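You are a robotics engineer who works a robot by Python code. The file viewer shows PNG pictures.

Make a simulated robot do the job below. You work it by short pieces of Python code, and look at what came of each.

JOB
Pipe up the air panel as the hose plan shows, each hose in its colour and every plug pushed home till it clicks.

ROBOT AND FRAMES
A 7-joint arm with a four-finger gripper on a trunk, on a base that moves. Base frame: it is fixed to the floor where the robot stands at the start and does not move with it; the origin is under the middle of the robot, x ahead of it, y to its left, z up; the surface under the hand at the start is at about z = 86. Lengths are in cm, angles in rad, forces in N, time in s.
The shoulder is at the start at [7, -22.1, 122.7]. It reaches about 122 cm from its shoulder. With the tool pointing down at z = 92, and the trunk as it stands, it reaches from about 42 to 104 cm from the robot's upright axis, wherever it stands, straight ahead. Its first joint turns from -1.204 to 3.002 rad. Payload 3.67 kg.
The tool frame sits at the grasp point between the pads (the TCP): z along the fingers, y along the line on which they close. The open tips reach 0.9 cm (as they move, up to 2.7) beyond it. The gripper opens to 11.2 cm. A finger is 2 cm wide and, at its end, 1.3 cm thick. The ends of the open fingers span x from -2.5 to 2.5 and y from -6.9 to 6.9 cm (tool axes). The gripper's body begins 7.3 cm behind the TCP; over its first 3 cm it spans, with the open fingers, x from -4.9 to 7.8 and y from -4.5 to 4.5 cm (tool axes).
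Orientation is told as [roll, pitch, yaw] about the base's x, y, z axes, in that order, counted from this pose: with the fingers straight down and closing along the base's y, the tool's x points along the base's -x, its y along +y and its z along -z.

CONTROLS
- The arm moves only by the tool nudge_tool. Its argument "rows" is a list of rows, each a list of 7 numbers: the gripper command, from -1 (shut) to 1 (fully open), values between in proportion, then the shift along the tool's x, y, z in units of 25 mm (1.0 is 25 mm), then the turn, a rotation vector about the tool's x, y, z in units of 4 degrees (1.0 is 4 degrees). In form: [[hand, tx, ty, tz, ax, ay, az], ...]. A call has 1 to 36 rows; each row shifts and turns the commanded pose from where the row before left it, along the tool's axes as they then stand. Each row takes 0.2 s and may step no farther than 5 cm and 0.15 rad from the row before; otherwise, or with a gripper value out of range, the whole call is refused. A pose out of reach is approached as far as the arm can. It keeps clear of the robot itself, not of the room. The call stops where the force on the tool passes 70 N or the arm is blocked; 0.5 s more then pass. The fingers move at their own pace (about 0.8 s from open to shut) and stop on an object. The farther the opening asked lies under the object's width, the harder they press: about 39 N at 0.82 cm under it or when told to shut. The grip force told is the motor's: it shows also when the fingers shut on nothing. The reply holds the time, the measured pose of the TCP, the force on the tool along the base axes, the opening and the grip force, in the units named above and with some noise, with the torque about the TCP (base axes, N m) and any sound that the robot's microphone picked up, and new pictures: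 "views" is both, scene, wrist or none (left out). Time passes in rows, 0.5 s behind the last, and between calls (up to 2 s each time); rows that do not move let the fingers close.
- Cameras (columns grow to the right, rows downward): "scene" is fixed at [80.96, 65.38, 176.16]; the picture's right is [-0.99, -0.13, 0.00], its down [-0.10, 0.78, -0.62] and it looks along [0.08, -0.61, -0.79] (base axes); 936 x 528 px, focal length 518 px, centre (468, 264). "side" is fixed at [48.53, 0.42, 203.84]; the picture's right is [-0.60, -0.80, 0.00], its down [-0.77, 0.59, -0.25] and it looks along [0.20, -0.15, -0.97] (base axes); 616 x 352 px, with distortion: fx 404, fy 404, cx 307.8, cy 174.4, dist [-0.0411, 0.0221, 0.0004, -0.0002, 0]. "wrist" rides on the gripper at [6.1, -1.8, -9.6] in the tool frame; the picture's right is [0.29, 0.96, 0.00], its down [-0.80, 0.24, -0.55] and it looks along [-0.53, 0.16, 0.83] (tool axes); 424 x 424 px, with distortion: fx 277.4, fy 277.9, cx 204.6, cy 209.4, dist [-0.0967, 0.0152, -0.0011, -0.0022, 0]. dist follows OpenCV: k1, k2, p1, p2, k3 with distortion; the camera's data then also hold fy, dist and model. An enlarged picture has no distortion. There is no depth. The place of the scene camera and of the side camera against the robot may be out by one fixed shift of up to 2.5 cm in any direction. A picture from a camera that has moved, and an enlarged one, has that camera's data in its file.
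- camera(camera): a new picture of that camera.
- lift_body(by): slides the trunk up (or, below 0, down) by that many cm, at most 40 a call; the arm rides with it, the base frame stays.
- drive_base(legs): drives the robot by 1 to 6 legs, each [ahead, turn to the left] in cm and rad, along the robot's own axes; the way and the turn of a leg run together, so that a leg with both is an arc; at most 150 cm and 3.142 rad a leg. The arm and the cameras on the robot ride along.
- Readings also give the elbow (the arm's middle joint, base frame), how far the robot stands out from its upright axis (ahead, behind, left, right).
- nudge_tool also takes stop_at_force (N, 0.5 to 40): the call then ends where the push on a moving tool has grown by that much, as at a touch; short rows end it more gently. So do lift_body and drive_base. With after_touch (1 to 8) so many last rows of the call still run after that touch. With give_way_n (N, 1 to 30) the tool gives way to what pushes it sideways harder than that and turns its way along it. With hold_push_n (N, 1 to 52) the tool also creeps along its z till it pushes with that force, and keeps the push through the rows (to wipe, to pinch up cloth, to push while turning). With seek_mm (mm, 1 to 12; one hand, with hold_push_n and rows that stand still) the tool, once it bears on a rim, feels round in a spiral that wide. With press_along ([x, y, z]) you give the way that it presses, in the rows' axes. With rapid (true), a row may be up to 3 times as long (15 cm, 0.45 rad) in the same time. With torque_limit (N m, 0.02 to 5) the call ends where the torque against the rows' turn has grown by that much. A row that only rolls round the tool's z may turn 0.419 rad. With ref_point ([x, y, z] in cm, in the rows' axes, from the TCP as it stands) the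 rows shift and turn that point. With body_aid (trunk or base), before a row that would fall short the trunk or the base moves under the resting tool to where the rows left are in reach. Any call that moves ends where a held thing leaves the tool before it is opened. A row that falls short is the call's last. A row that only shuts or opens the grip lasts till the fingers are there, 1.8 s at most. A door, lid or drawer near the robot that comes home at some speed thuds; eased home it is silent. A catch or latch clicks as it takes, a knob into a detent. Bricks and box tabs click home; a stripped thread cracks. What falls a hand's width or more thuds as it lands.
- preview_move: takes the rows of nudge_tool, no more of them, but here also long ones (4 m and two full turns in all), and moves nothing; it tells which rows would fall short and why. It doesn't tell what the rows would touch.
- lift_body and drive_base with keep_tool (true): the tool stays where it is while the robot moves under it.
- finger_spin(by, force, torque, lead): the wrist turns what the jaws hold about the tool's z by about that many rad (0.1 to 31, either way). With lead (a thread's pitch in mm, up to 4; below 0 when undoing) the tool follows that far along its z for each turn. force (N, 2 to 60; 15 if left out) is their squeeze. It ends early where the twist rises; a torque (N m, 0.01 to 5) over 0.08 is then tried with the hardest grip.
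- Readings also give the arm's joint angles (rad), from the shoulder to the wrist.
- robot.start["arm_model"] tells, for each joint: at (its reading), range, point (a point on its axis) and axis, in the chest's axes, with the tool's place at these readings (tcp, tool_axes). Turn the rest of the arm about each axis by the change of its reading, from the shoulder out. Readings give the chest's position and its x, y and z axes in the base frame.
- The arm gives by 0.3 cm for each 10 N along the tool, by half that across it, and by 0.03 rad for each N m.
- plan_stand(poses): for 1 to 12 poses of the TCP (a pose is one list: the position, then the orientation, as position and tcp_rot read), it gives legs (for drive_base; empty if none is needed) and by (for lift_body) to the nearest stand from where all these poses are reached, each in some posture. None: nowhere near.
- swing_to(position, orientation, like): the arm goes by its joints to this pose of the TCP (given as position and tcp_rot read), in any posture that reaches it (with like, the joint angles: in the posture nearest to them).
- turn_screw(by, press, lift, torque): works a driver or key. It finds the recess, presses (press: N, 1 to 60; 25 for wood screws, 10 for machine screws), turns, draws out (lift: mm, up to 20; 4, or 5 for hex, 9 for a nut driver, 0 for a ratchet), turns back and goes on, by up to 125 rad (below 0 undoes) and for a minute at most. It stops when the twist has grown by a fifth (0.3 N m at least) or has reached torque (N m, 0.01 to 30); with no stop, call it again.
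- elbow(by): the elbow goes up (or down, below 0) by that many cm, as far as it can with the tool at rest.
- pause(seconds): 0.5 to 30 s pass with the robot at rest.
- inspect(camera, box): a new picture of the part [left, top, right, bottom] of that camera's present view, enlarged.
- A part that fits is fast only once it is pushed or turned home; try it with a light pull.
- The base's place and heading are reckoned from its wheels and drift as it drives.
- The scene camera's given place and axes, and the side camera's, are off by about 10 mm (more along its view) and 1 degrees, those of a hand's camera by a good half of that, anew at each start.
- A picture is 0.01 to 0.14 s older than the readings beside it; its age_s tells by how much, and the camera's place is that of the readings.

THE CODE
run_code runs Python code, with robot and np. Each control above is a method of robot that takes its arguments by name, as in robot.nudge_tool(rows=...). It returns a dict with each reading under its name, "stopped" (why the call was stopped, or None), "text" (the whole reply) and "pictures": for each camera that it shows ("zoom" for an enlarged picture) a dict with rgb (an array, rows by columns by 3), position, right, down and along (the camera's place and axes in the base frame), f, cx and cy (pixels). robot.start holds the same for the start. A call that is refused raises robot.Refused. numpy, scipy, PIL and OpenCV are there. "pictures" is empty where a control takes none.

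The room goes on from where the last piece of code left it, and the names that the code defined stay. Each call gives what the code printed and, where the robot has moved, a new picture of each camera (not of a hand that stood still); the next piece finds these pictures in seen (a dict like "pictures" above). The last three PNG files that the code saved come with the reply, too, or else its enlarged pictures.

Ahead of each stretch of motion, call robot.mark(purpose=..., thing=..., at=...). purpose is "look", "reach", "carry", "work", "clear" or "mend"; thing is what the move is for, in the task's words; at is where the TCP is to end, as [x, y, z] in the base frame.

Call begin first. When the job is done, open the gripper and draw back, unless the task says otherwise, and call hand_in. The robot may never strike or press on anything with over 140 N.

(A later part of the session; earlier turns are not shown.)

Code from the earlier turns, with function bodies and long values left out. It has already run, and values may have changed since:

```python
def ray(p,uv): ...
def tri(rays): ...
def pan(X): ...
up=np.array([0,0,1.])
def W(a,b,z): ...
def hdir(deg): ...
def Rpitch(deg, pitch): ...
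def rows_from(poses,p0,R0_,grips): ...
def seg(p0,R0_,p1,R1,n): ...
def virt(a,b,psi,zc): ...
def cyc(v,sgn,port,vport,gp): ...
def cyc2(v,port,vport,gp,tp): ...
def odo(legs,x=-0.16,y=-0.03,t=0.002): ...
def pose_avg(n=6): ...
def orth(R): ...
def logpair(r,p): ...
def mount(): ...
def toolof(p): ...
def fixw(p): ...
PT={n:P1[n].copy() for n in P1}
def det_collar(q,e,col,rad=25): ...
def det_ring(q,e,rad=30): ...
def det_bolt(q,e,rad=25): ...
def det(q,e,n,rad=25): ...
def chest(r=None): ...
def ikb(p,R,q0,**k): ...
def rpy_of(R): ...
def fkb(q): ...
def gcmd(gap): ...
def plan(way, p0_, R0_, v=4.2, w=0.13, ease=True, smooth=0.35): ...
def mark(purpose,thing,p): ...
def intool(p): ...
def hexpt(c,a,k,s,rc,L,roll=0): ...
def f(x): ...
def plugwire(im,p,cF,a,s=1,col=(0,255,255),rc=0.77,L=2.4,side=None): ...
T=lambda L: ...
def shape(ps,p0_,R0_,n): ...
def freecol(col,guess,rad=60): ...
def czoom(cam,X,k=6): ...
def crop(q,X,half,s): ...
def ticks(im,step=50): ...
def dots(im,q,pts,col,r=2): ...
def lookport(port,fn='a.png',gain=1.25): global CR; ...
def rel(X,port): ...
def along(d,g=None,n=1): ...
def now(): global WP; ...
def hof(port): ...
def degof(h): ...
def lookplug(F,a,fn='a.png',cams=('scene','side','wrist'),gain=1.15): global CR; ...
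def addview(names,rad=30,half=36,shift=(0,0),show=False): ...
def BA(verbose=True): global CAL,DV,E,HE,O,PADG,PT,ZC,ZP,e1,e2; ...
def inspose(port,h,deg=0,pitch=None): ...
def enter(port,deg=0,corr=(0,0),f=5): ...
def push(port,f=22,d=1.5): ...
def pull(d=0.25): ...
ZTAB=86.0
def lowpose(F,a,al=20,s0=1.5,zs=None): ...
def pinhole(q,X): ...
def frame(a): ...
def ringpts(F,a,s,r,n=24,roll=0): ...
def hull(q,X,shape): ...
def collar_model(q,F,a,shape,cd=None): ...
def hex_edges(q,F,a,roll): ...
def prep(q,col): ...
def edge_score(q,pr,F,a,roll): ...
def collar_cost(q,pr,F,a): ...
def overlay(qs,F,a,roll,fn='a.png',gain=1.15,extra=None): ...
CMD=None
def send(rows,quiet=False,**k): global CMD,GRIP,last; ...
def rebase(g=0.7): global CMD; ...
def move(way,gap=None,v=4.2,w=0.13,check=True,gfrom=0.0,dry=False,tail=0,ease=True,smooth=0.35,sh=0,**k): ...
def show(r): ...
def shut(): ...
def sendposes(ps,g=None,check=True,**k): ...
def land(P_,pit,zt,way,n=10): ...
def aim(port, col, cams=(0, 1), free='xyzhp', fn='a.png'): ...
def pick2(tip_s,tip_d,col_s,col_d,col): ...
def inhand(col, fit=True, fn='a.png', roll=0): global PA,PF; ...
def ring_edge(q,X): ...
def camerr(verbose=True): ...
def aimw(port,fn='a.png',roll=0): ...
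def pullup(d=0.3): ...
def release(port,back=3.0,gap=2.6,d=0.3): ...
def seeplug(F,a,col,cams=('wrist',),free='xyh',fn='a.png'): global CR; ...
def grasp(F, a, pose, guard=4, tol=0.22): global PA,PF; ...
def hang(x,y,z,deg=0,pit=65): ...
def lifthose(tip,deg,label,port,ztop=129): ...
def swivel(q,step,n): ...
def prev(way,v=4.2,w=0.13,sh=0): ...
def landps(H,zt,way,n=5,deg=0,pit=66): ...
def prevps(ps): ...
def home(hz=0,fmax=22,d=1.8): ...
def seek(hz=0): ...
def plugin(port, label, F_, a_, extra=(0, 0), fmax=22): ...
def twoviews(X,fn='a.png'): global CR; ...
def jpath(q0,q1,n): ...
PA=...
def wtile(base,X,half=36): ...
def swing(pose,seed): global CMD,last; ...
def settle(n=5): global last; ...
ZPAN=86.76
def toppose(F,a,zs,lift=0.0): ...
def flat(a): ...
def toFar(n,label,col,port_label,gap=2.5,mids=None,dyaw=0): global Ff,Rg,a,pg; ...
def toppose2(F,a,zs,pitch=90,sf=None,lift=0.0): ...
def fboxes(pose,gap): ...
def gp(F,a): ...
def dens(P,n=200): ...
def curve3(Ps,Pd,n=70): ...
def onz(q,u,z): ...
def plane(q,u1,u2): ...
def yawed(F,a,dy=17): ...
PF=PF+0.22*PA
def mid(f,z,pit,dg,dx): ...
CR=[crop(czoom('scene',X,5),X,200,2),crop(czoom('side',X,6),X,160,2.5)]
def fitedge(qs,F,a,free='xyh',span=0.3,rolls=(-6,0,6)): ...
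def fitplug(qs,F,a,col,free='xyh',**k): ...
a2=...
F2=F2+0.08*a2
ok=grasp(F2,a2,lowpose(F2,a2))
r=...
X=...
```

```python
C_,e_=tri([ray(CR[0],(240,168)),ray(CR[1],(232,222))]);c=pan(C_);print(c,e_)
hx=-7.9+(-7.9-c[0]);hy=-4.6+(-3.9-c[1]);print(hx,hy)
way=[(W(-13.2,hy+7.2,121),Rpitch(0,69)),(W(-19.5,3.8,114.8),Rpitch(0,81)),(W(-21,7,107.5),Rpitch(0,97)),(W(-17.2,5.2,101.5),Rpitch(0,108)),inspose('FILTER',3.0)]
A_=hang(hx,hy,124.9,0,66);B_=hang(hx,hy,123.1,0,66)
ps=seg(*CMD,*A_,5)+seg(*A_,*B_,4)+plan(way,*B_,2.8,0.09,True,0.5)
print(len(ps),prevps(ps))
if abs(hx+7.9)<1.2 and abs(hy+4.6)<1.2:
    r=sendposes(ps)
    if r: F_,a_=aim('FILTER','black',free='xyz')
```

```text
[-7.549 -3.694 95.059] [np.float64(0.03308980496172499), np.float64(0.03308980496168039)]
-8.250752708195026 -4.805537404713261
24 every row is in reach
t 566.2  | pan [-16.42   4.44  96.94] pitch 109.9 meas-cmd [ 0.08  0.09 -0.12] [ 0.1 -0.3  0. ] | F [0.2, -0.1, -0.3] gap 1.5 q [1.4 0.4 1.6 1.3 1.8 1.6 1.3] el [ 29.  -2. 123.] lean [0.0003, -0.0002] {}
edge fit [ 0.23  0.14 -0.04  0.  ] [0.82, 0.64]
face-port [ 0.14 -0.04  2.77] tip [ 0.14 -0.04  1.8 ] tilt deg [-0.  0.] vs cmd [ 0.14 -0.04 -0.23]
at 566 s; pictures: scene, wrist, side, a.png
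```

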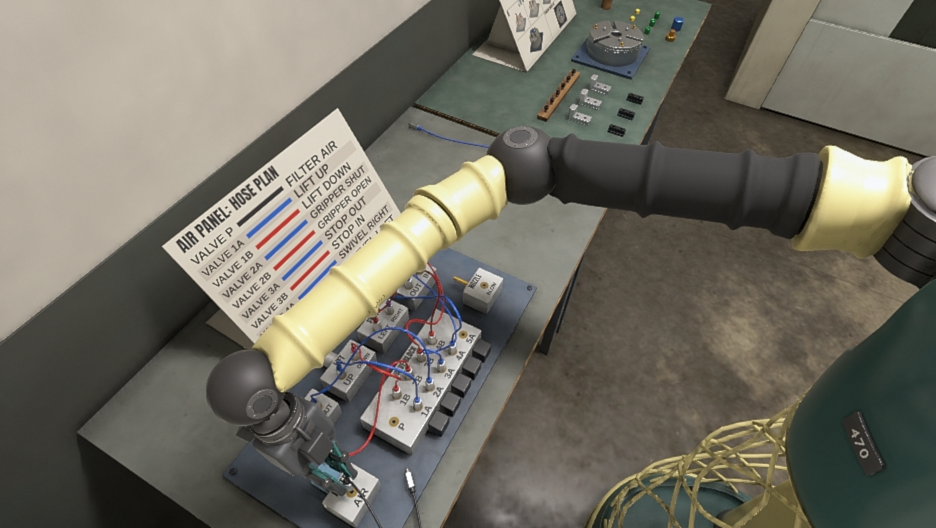

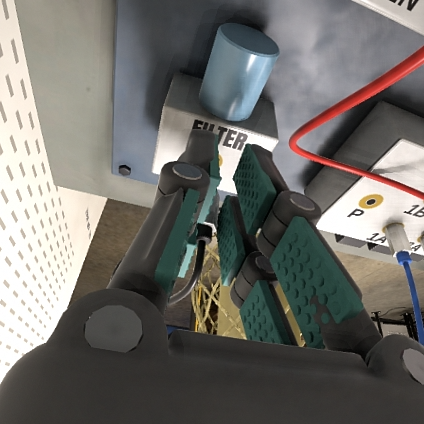

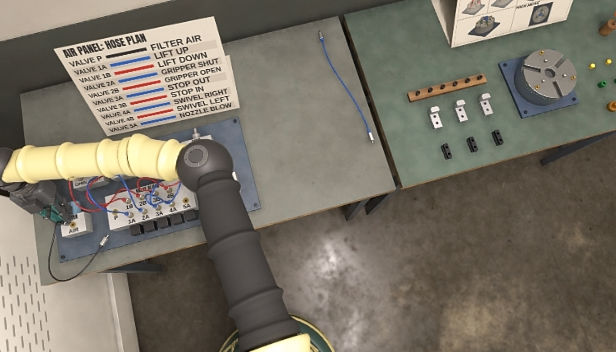

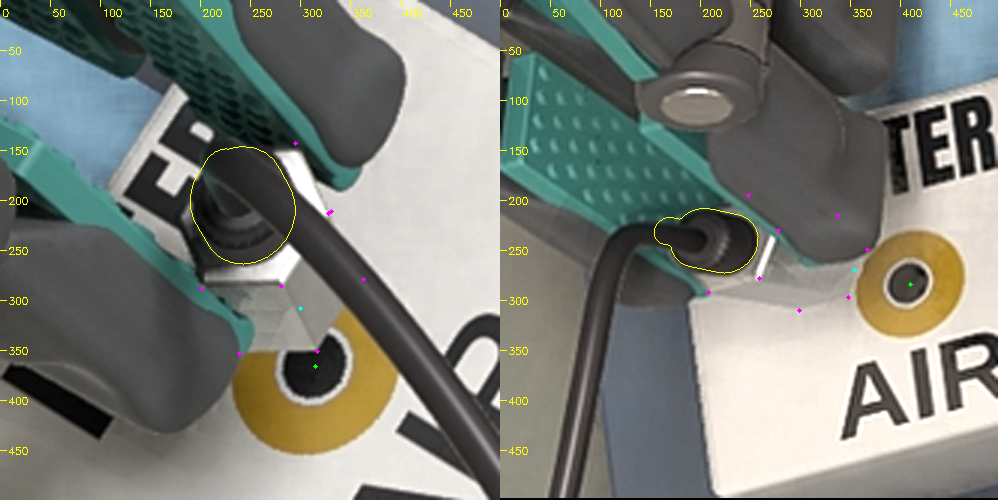

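```python
F_=F_+0.1*up
print(plugin('FILTER','FILTER AIR',F_,a_)); twoviews(W(-9,-5.5,87.4))
```

```text
t 568.5 stopped in row 8: the force on the tool chang | pan [-16.63   4.6   94.83] pitch 110.2 meas-cmd [0. 0. 0.] [-0.1 -0.  -0.1] | F [-1.2, 0.7, -0.1] gap 1.5 q [1.4 0.4 1.6 1.3 1.8 1.5 1.3] el [ 29.  -2. 123.] lean [0.0001, -0.0002] {}
h at first touch 0.76
t 571.4  | pan [-16.67   4.57  93.97] pitch 111.0 meas-cmd [-0.04 -0.02  0.93] [-0.9  0.1  0.2] | F [-2.4, -2.6, 18.4] gap 1.5 q [1.4 0.4 1.6 1.2 1.8 1.5 1.3] el [ 28.  -3. 122.] lean [-0.0011, -0.0005] {'heard': 'snap'}
h -0.10
t 572.5  | pan [-16.58   4.47  94.04] pitch 110.0 meas-cmd [ 0.05 -0.13 -0.18] [ 0.1 -0.1  0.1] | F [-1.8, 1.1, -5.5] gap 1.5 q [1.4 0.4 1.6 1.3 1.8 1.5 1.3] el [ 29.  -3. 122.] lean [0.0006, -0.0003] {'mean force': [-0.36, -0.04, -4.43]}
pull [-0.36, -0.04, -4.43] h -0.03
True
at 573 s; pictures: scene, wrist, side, a.png
```

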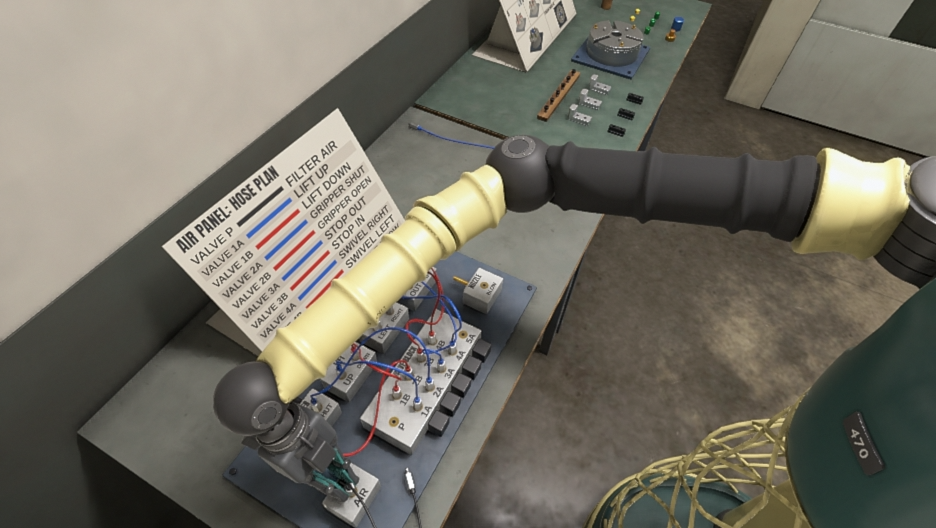

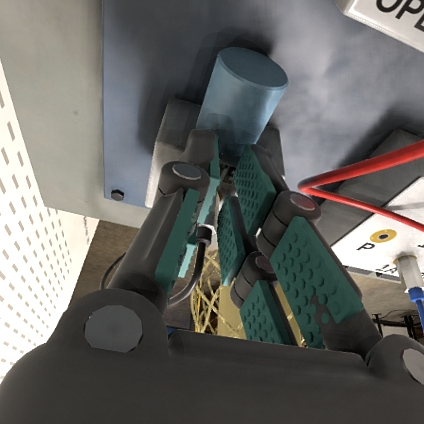

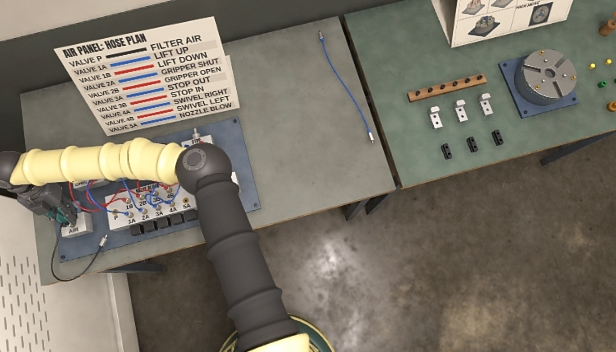

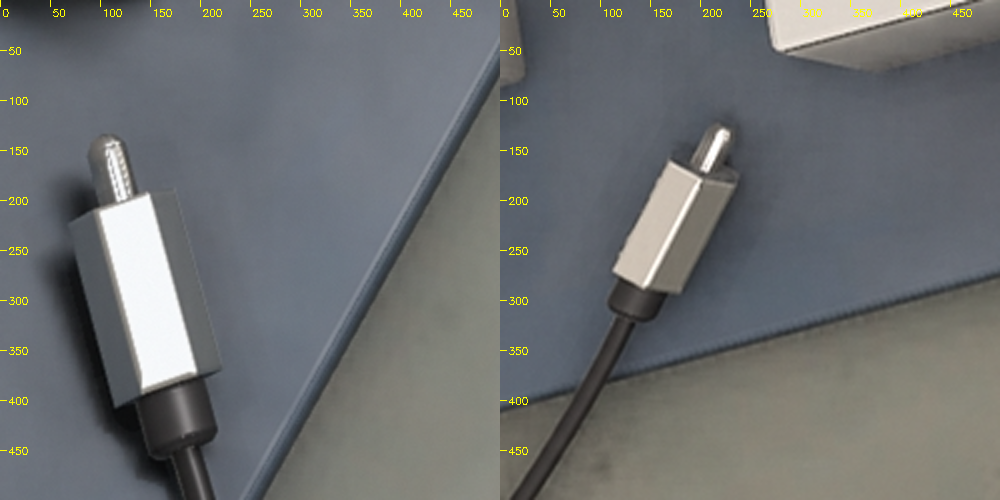

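```python
T_,e_=tri([ray(CR[0],(105,136)),ray(CR[1],(222,124))]);C_,e2_=tri([ray(CR[0],(183,440)),ray(CR[1],(130,308))]);a=flat(T_-C_);print(pan(T_),pan(C_),degof(a))
Ff=T_-0.97*a;Ff[2]=87.42
Ff,a,rl=fitedge(CR,Ff,a,'xyzh');overlay(CR,Ff,a,rl);print(pan(Ff),degof(a))
pg,Rg=toppose(Ff,flat(a),ZPAN);dg=degof(-a);print(pan(pg),dg)
print([[pan(x).round(1).tolist() for x in b] for b in fboxes((pg,Rg),2.6)[::2]])
p,R=CMD
way=[(p-R[:,2]*4.5+1.5*up,R),(W(-14.5,3,104),Rpitch(0.3*dg,100)),(W(-12,-3,103),Rpitch(0.7*dg,93)),(pg+8*up,Rpitch(0.96*dg,90)),(pg+3.5*up,Rg)]
print(prev(way))
```

```text
[-8.84  -3.094 88.146] [-11.49   -5.97   87.309] -42.66674062131331
edge fit [ 0.03  0.01  0.06 -0.07  0.06] [0.82, 0.89]
[-9.475 -3.788 87.484] -42.27352727498
[-11.627  -6.156  89.58 ] 137.72647272502002
[[[-9.0, -5.2, 87.0], [-10.3, -6.7, 87.0], [-9.4, -7.5, 87.0], [-8.0, -6.1, 87.0]], [[-11.0, -7.4, 87.0], [-12.3, -8.9, 87.0], [-11.4, -9.8, 87.0], [-10.0, -8.3, 87.0]], [[-10.9, -3.4, 87.0], [-12.3, -4.9, 87.0], [-13.2, -4.0, 87.0], [-11.9, -2.6, 87.0]], [[-12.9, -5.7, 87.0], [-14.3, -7.1, 87.0], [-15.2, -6.3, 87.0], [-13.9, -4.8, 87.0]]]
23 every row is in reach
at 573 s; pictures: scene, wrist, side, a.png
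```

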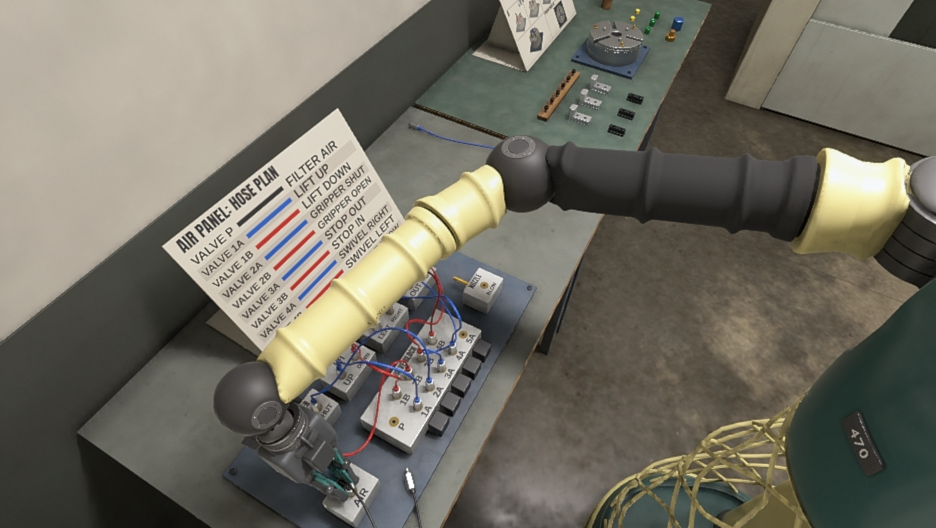

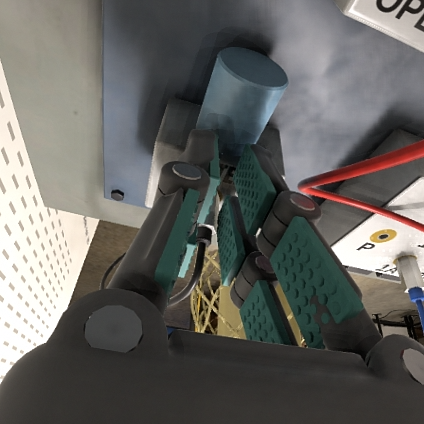

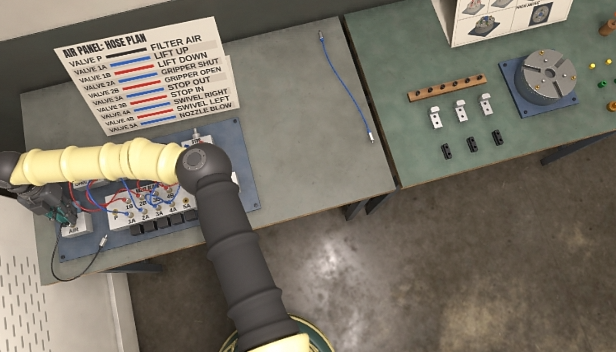

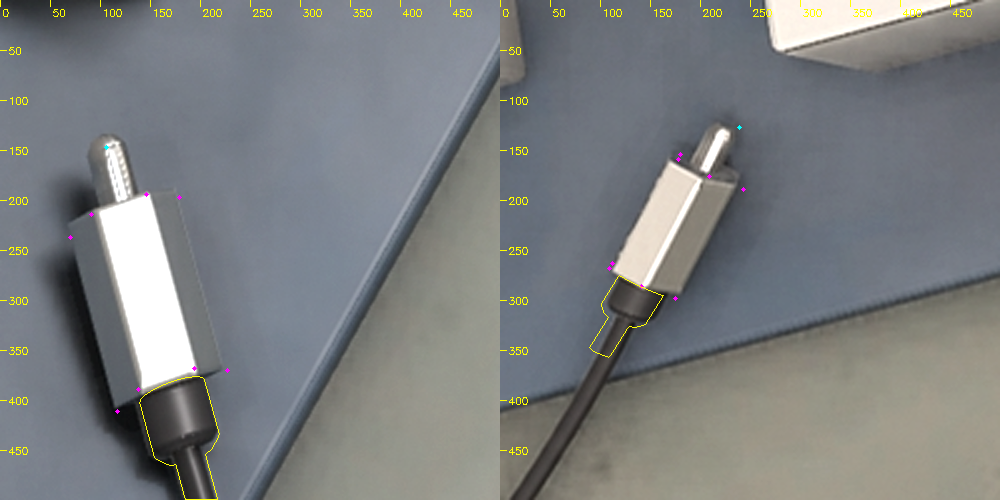

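```python
a=(T_-C_)/np.linalg.norm(T_-C_);Ff=T_-0.97*a
ROLLS=(-18,-12,-6,0,6,12,18)
Ff,a,rl=fitedge(CR,Ff,a,'xyzhp',0.18,ROLLS);overlay(CR,Ff,a,rl);print(pan(Ff),degof(a),'dip',np.degrees(np.arcsin(-a[2])),'roll',np.degrees(rl))
q0=np.array([0.93,0.58,1.53,1.95,-0.6,1.91,1.73])
for dg_ in (0,5,10):
    for pit in (0,-5,-8):
        Rr=Rpitch(dg_,pit);print(dg_,pit,[np.round(x,2) for x in ikb(PT['P']-Rr@np.array([-3.5,0,2.1]),Rr,q0,ns=0)])
```

```text
edge fit [ 0.05  0.   -0.12  0.02  0.09  0.03] [0.93, 1.1]
[-9.433 -3.743 87.844] -42.76914602950124 dip -12.591722024546522 roll 1.5573156046942085
0 0 [array([ 0.92,  0.57,  1.52,  1.93, -0.61,  1.9 ,  1.74]), np.float64(0.0), array([ 41.15,  -9.45, 104.48])]
0 -5 [array([ 0.92,  0.56,  1.48,  1.9 , -0.69,  1.92,  1.76]), np.float64(0.0), array([ 40.63,  -9.5 , 104.3 ])]
0 -8 [array([ 0.92,  0.55,  1.46,  1.88, -0.74,  1.93,  1.76]), np.float64(0.0), array([ 40.3 ,  -9.53, 104.19])]
5 0 [array([ 0.93,  0.61,  1.5 ,  1.96, -0.62,  1.82,  1.76]), np.float64(0.0), array([ 42.99,  -9.15, 105.4 ])]
5 -5 [array([ 0.93,  0.6 ,  1.46,  1.93, -0.71,  1.84,  1.78]), np.float64(0.0), array([ 42.46,  -9.21, 105.16])]
5 -8 [array([ 0.93,  0.59,  1.44,  1.91, -0.76,  1.86,  1.79]), np.float64(0.0), array([ 42.12,  -9.25, 105.02])]
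10 0 [array([ 0.94,  0.65,  1.48,  1.99, -0.63,  1.73,  1.78]), np.float64(0.0), array([ 44.83,  -8.89, 106.42])]
10 -5 [array([ 0.94,  0.64,  1.44,  1.96, -0.72,  1.76,  1.8 ]), np.float64(0.0), array([ 44.3 ,  -8.96, 106.11])]
10 -8 [array([ 0.94,  0.63,  1.42,  1.94, -0.78,  1.78,  1.82]), np.float64(0.0), array([ 43.95,  -9.01, 105.93])]
at 573 s; pictures: a.png
```

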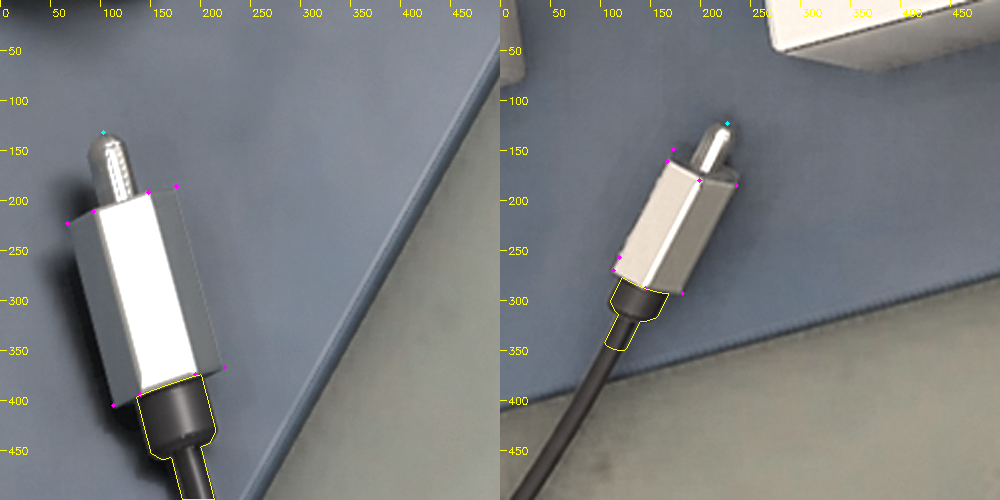

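```python
Ff=Ff+0.05*up
def gp(F,a): return toppose2(F,flat(a),ZPAN,95,1.0,0.41)
pg,Rg=gp(Ff,a);dg=degof(-a)
release('FILTER AIR');p,R=CMD
mark('reach','free plug of the black hose',pg)
way=[(p-R[:,2]*4.5+1.5*up,R),(W(-14.5,3,103.5),Rpitch(0.3*dg,102)),(W(-12,-3,102.5),Rpitch(0.7*dg,97)),(pg+8*up,Rpitch(0.96*dg,95)),(pg+3.5*up,Rg)]
r=move(way,gap=2.6,w=0.14,tail=1)
ROLLS=(-6,0,6)
if r: F2,a2=seeplug(Ff,a,'black')
```

```text
t 574.0  | pan [-16.65   4.5   93.97] pitch 110.0 meas-cmd [-0.02 -0.09  0.05] [0.1 0.  0. ] | F [2.9, 1.9, 2.4] gap 2.54 q [1.4 0.4 1.6 1.3 1.8 1.5 1.3] el [ 29.  -3. 122.] lean [0.0002, -0.0002] {'mean force': [0.36, 0.12, 1.03]}
t 578.8  | pan [-11.86  -6.59  93.22] pitch 95.2 meas-cmd [ 0.1  -0.11 -0.05] [ 0.  -0.3  0.2] | F [-0.2, -0.5, -0.6] gap 2.54 q [ 1.4  0.5  1.4  1.8  1.3  1.5 -0.6] el [ 33.  -2. 125.] lean [0.0001, -0.0002] {}
edge fit [-0.08 -0.12  0.04  0.03] [0.97]
[-9.57 -3.72 87.88] pin heading -43.0 dip -12.6
at 579 s; pictures: scene, wrist, side, a.png
```

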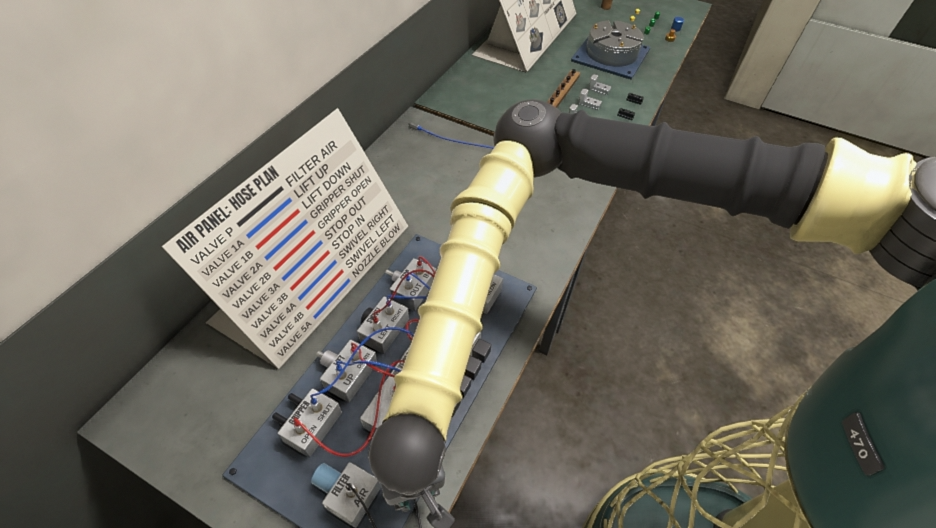

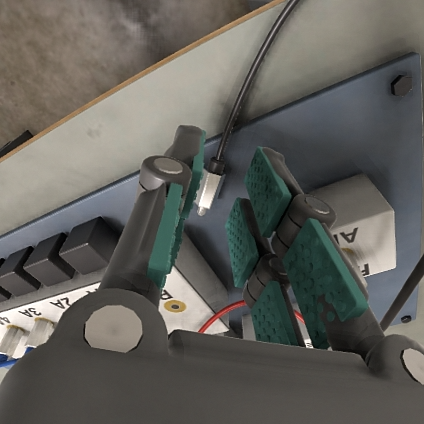

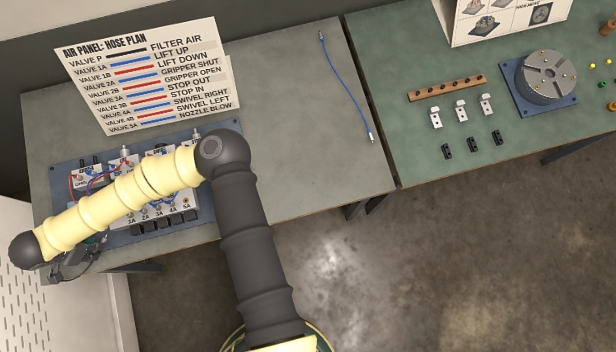

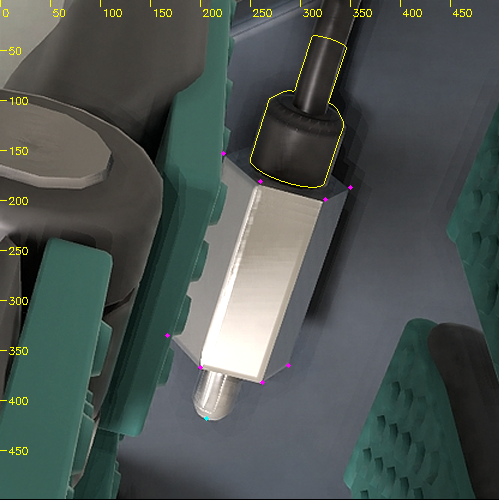

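```python
ok=grasp(F2,a2,gp(F2,a2),tol=0.15);print(ok,PF,PA)
if ok: q=inhand('black')
```

```text
t 581.1 stopped in row 5: the force on the tool chang | pan [-12.1   -6.42  89.82] pitch 95.1 meas-cmd [0. 0. 0.] [-0.  -0.1  0.1] | F [-0.9, 0.6, 1.2] gap 2.54 q [ 1.4  0.5  1.4  1.8  1.3  1.4 -0.6] el [ 33.  -2. 123.] lean [0.0001, -0.0003] {}
TOUCH [0.004 0.013 0.058]
t 582.2  | pan [-12.09  -6.44  89.8 ] pitch 95.0 meas-cmd [ 0.02 -0.02 -0.02] [-0.1  0.   0.1] | F [0.6, -0.3, -0.3] gap 1.54 q [ 1.4  0.5  1.4  1.8  1.3  1.4 -0.6] el [ 33.  -2. 123.] lean [0.0003, -0.0002] {'mean force': [0.03, 0.15, 0.17]}
True [-3.54   0.     2.202] [-0.991  0.    -0.132]
at 582 s; pictures: scene, wrist, side, a.png
```

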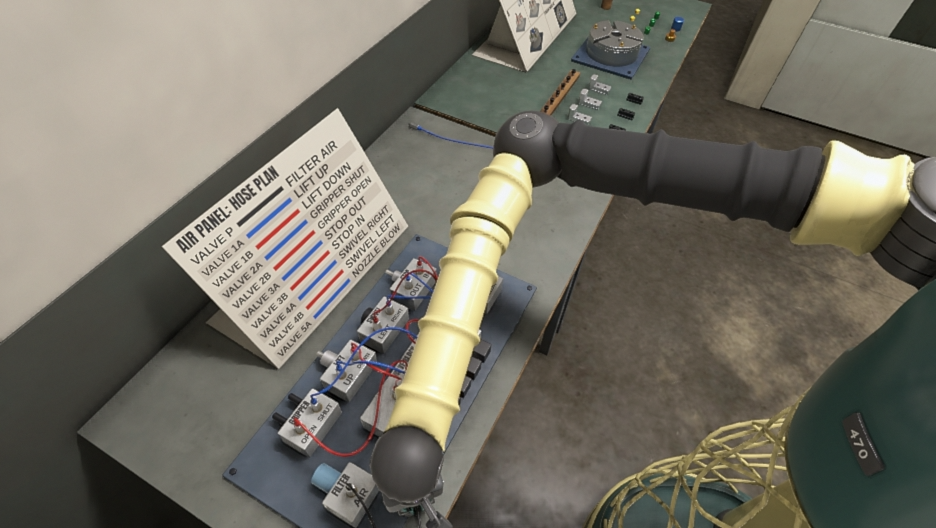

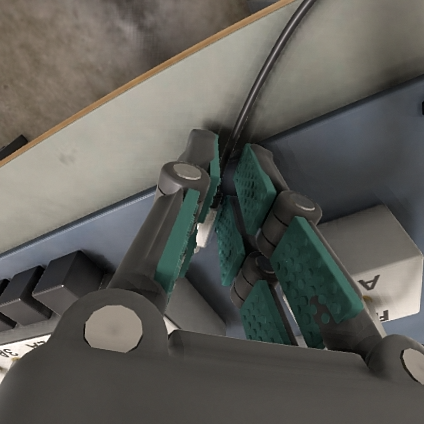

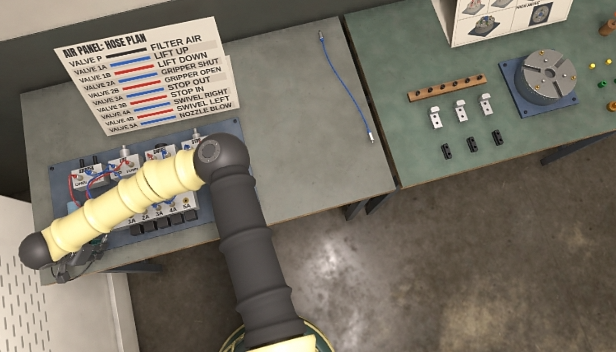

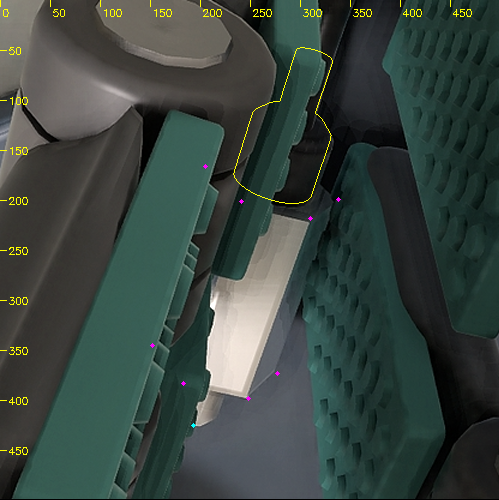

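```python
p,R=CMD
mark('carry','black hose to valve P',inspose('P',0,5,-5.5)[0])
way=[(p+4.5*up,R),(W(-11,-7,99.5),Rpitch(102,76)),(W(-9,-6.5,101),Rpitch(56,46)),(W(-6,-4,100.5),Rpitch(18,15)),inspose('P',4.6,6,-2),inspose('P',2.4,5,-5.5)]
r=move(way,v=3.4,w=0.13,tail=1)
if r: F_,a_=aimw('P')
```

```text
t 588.6  | pan [-4.05 -0.46 96.66] pitch -5.5 meas-cmd [-0.07 -0.04 -0.01] [ 0.  -0.1  0.2] | F [-0.3, -0.1, 0.0] gap 1.54 q [ 0.9  0.6  1.6  2.  -0.8  1.8  1.7] el [ 44. -11. 103.] lean [0.0002, -0.0004] {}
[('STOP_OUT', 10), ('SW_RIGHT', 17), ('GR_SHUT', 10), ('P', 27), ('GR_OPEN', 16)] rms 0.06 mean 0.02
face-port [ 0.05 -0.1   2.38] by cam [-0.15 -0.05  2.36] by cmd [0.  0.  2.4]
at 589 s; pictures: scene, wrist, side, a.png
```

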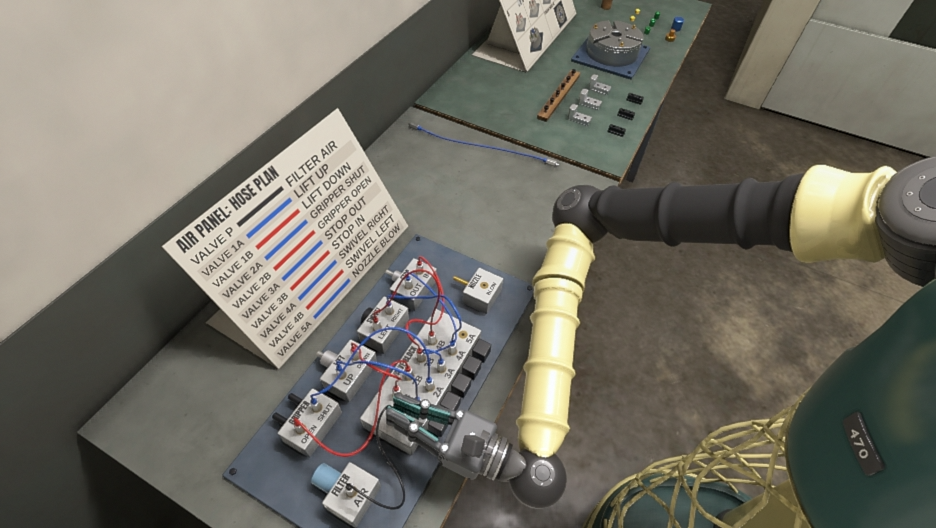

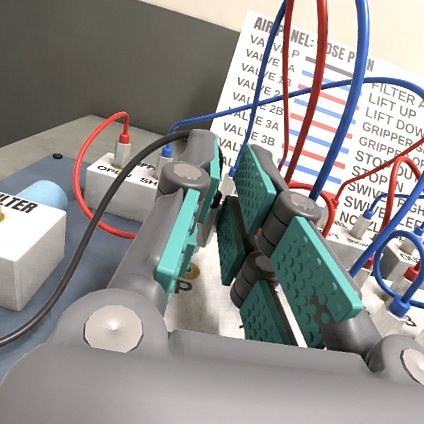

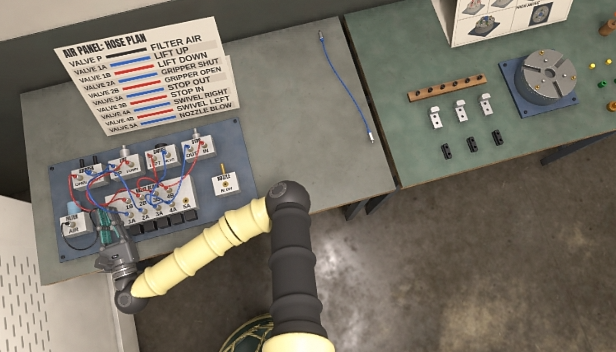

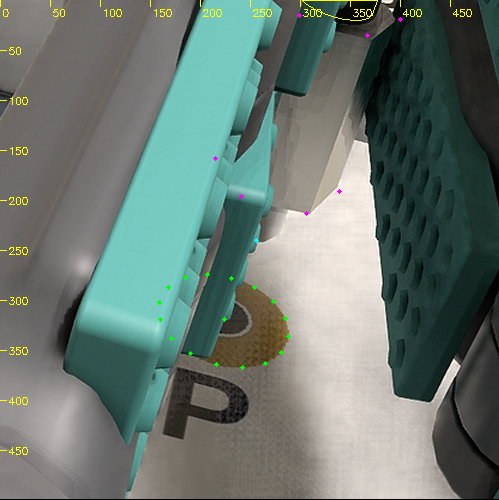

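```python
print(plugin('P','valve P',F_,a_))
```

```text
t 590.6 stopped in row 8: the force on the tool chang | pan [-4.06 -0.33 94.98] pitch -5.6 meas-cmd [0. 0. 0.] [ 0.  -0.1  0.2] | F [-0.7, 0.6, 0.5] gap 1.54 q [ 0.9  0.6  1.6  1.9 -0.8  1.8  1.7] el [ 44. -11. 103.] lean [0.0, -0.0003] {}
h at first touch 0.70
t 593.4  | pan [-4.07 -0.18 93.91] pitch -6.8 meas-cmd [-0.01  0.16  0.73] [ 1.2  0.4 -0.5] | F [-0.3, 0.7, 21.0] gap 1.49 q [ 0.8  0.6  1.6  1.9 -0.8  1.8  1.7] el [ 43. -11. 102.] lean [-0.0012, -0.0002] {'heard': 'snap'}
h -0.37
t 594.5  | pan [-4.02 -0.14 94.22] pitch -5.1 meas-cmd [ 0.05  0.19 -0.28] [-0.5  0.  -0.3] | F [2.7, 1.4, -9.3] gap 1.49 q [ 0.9  0.6  1.6  1.9 -0.8  1.8  1.7] el [ 44. -11. 102.] lean [0.001, -0.0002] {'mean force': [2.63, 2.22, -10.37]}
pull [2.63, 2.22, -10.37] h -0.06
True
at 595 s; pictures: scene, wrist, side
```

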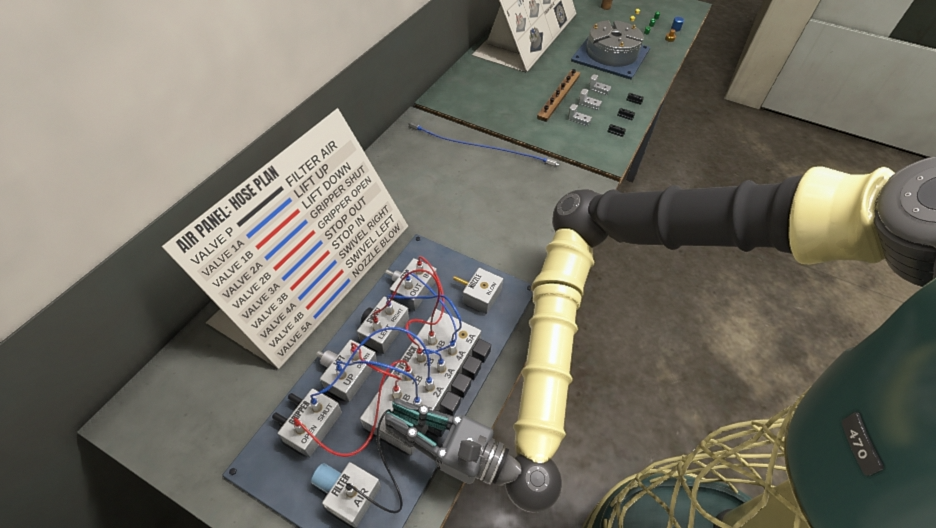

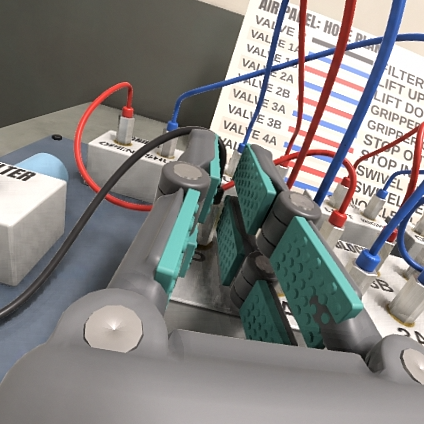

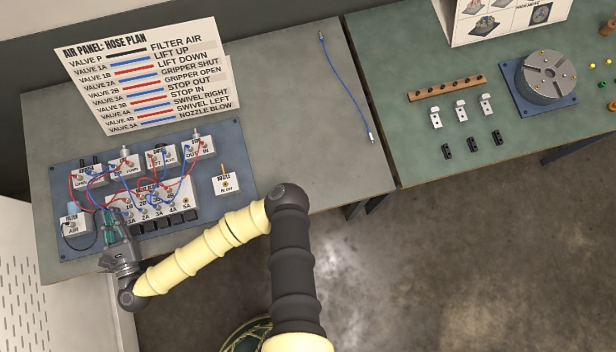

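```python
twoviews(W(74,6,86.7))
```

```text
at 595 s; pictures: a.png
```

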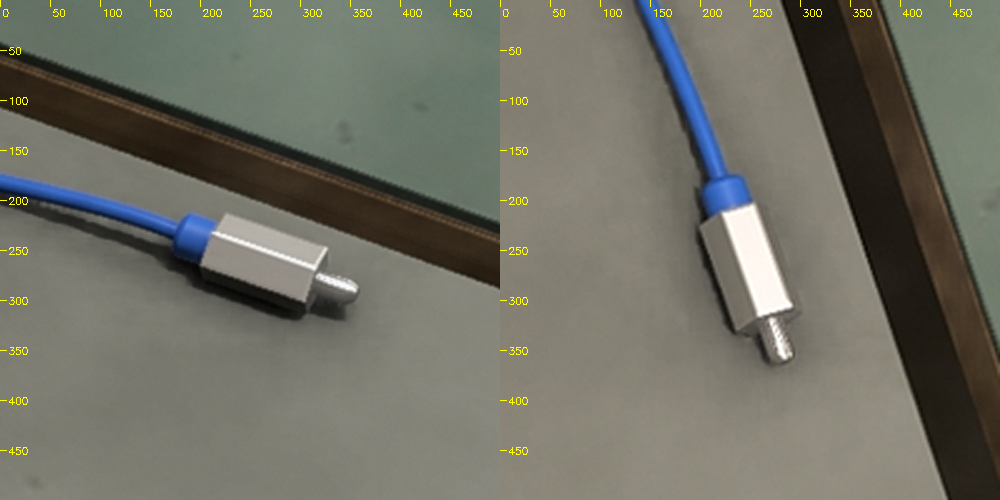

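```python
Ff,a=pick2((358,293),(783-500,363),(180,235),(722-500,183),'blue')
a=flat(a);Ff[2]=86.7;pg,Rg=toppose(Ff,a,ZTAB);dg=degof(-a);print(pan(pg),dg)
p,R=CMD
way=[(p-R[:,2]*5.2+1.3*up,R),(W(6,-7.5,97.5),Rpitch(12,8)),(W(22,-5,98.5),Rpitch(15,24)),(W(45,1,99),Rpitch(14,54)),(W(68,7,98),Rpitch(dg,86)),(pg+3.5*up,Rg)]
print(prev(way,4.2,0.13,3))
print([np.round(x,2) for x in ikb(pg,Rg,np.array([1.3,1.8,1.6,2.0,1.3,1.2,0.9]),ns=0)])
```

```text
len 4.13 [0.01 0.01 0.01 0.01]
fit: shift [ 0.38  0.06  0.1  -0.18 -0.48] roll 1 collar [0.1, 0.08] edges [1.1, 0.97]
[73.898  4.424 86.653] pin heading -179.2 dip -0.0
[73.856  7.623 88.82 ] 0.7546121697475723
23 every row is in reach
[array([1.21, 1.74, 1.43, 1.6 , 1.62, 1.08, 0.31]), np.float64(0.0), array([ 83.7 , -33.73, 133.57])]
at 595 s; pictures: scene, wrist, side, a.png
```

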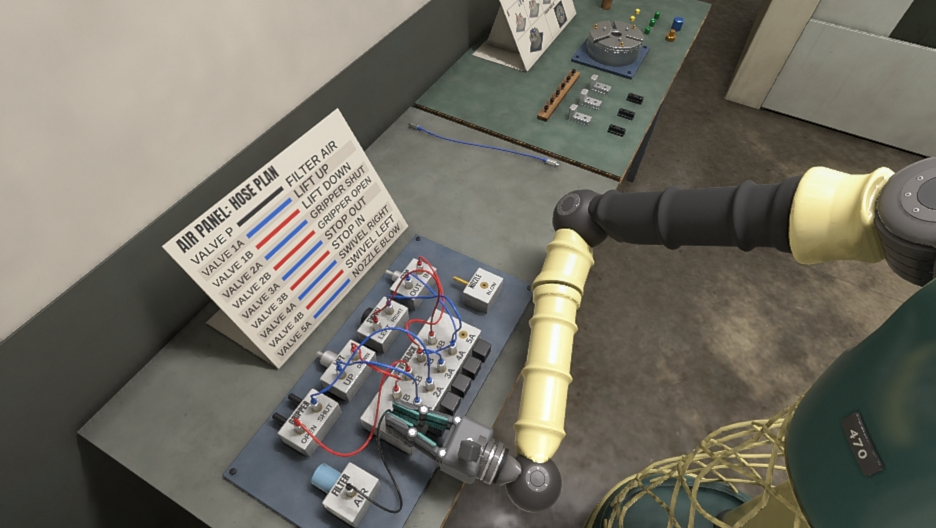

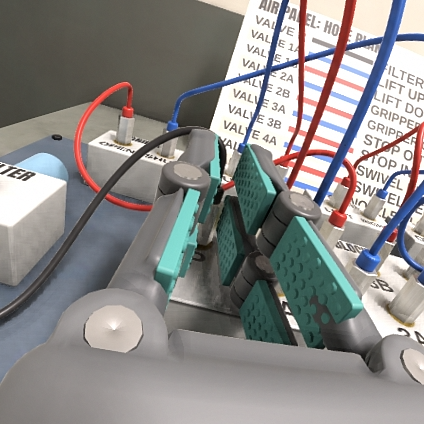

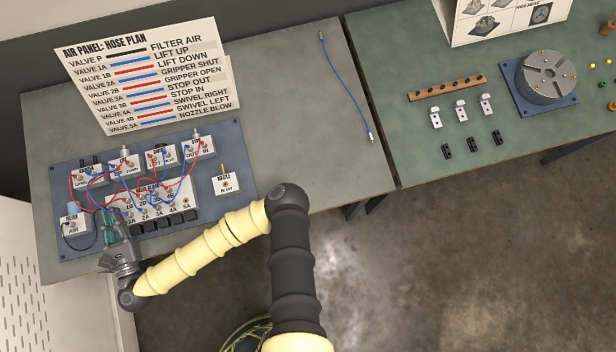

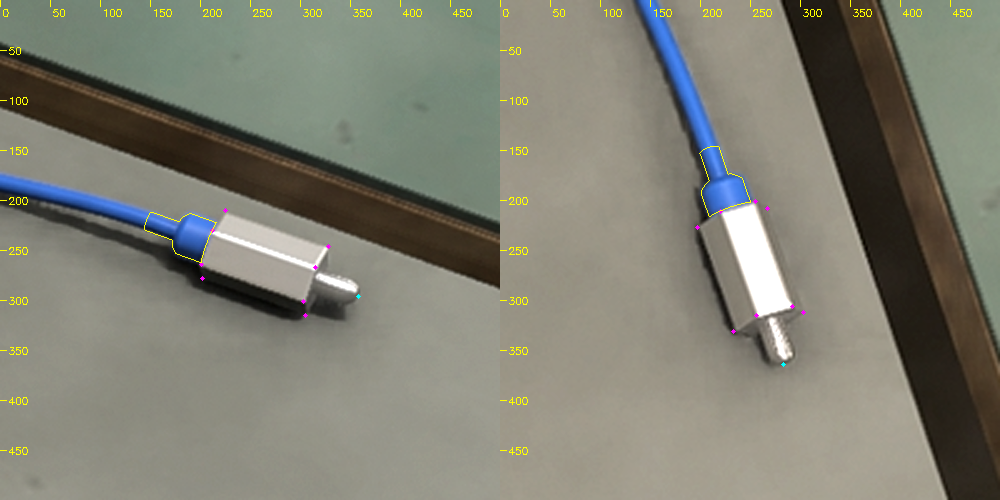

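```python
release('valve P',gap=2.5);p,R=CMD
mark('reach','blue hose for 5A and NOZZLE',pg)
way=[(p-R[:,2]*6.3+1.6*up,R),(W(6,-7.5,97.5),Rpitch(12,8)),(W(22,-5,98.5),Rpitch(15,24)),(W(45,1,99),Rpitch(14,54)),(W(68,7,98.5),Rpitch(dg,86)),(pg+4.0*up,Rg)]
r=move(way,v=4.0,sh=3,tail=2)
if r:
    settle(5);F2,a2=seeplug(Ff,a,'blue')
```

```text
t 595.5  | pan [-4.1  -0.25 94.34] pitch -5.4 meas-cmd [-0.03  0.08  0.14] [-0.1  0.1 -0.3] | F [0.5, 0.5, -0.2] gap 2.53 q [ 0.9  0.6  1.6  1.9 -0.8  1.8  1.7] el [ 44. -11. 102.] lean [0.0001, -0.0003] {'mean force': [-0.01, -0.55, 0.14]}
t 602.0  | pan [73.91  7.48 92.91] pitch 89.6 meas-cmd [ 0.05 -0.15  0.09] [ 0.4 -0.1 -0.2] | F [-0.5, 0.0, -0.1] gap 2.53 q [0.8 1.8 1.9 1.7 1.6 1.1 0.4] el [ 84. -35. 140.] lean [0.0033, -0.034] {'mean force': [-0.06, 0.08, 0.07]}
lean -0.0318 [73.81  7.47 92.79]
lean -0.0301 [73.75  7.34 92.9 ]
lean -0.0288 [73.74  7.34 92.88]
lean -0.028 [73.74  7.35 92.87]
lean -0.0275 [73.74  7.36 92.86]
fit: shift [-0.04  0.15  0.    0.01  0.  ] roll 3 collar [0.11] edges [0.66]
[73.75  4.46 86.7 ] pin heading -179.3 dip -0.0
at 605 s; pictures: scene, wrist, side, a.png
```

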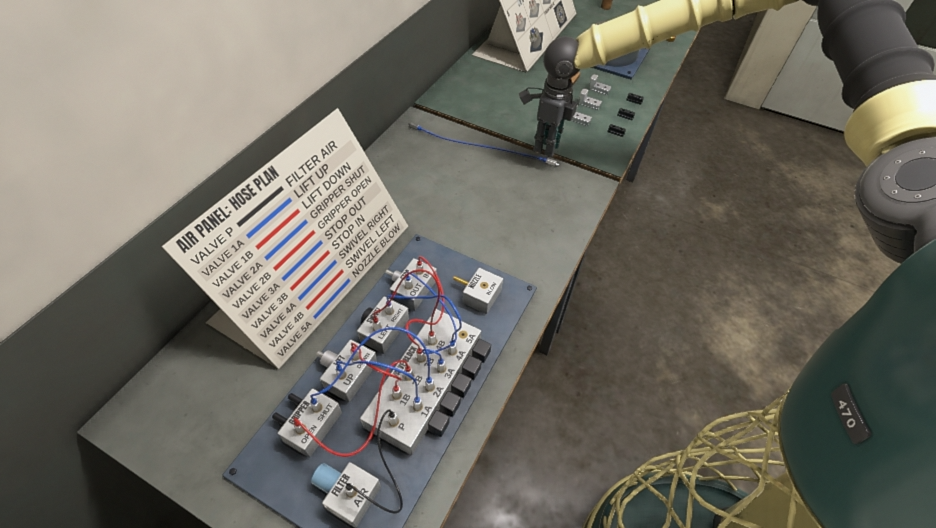

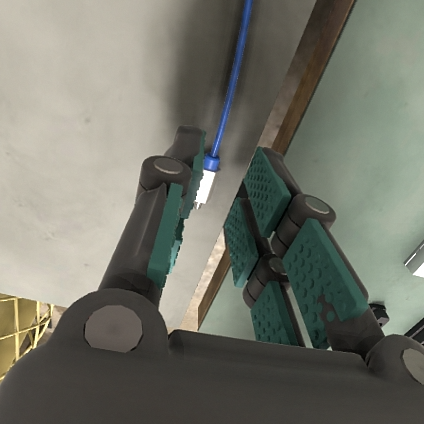

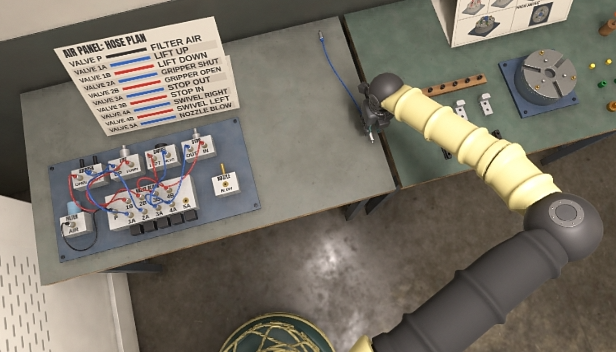

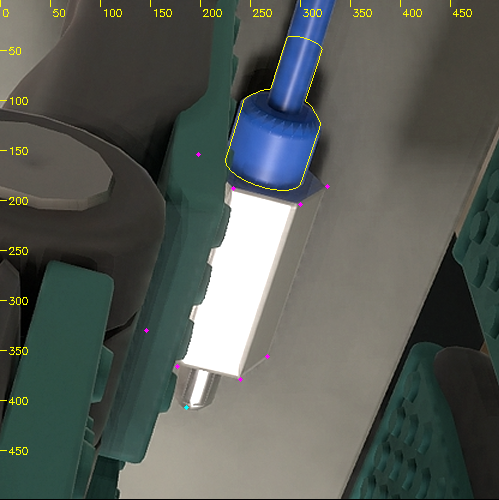

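```python
ok=grasp(F2,a2,toppose(F2,flat(a2),ZTAB));print(ok,PF,PA)
if ok: q=inhand('blue')
```

```text
t 607.2  | pan [73.87  7.56 88.87] pitch 89.8 meas-cmd [ 0.11 -0.2   0.06] [ 0.2  0.  -0.2] | F [-0.2, -0.1, 0.5] gap 2.53 q [0.8 1.8 1.8 1.7 1.6 1.  0.4] el [ 83. -34. 138.] lean [0.0027, -0.0276] {}
t 608.2  | pan [73.95  7.65 88.9 ] pitch 89.9 meas-cmd [ 0.19 -0.11  0.09] [ 0.1 -0.2 -0.2] | F [0.1, 0.3, 0.6] gap 1.54 q [0.8 1.8 1.8 1.7 1.6 1.  0.4] el [ 83. -34. 137.] lean [0.0026, -0.0273] {'mean force': [0.12, 0.12, 0.01]}
True [-3.2   0.    2.12] [-1.  0. -0.]
at 608 s; pictures: scene, wrist, side, a.png
```

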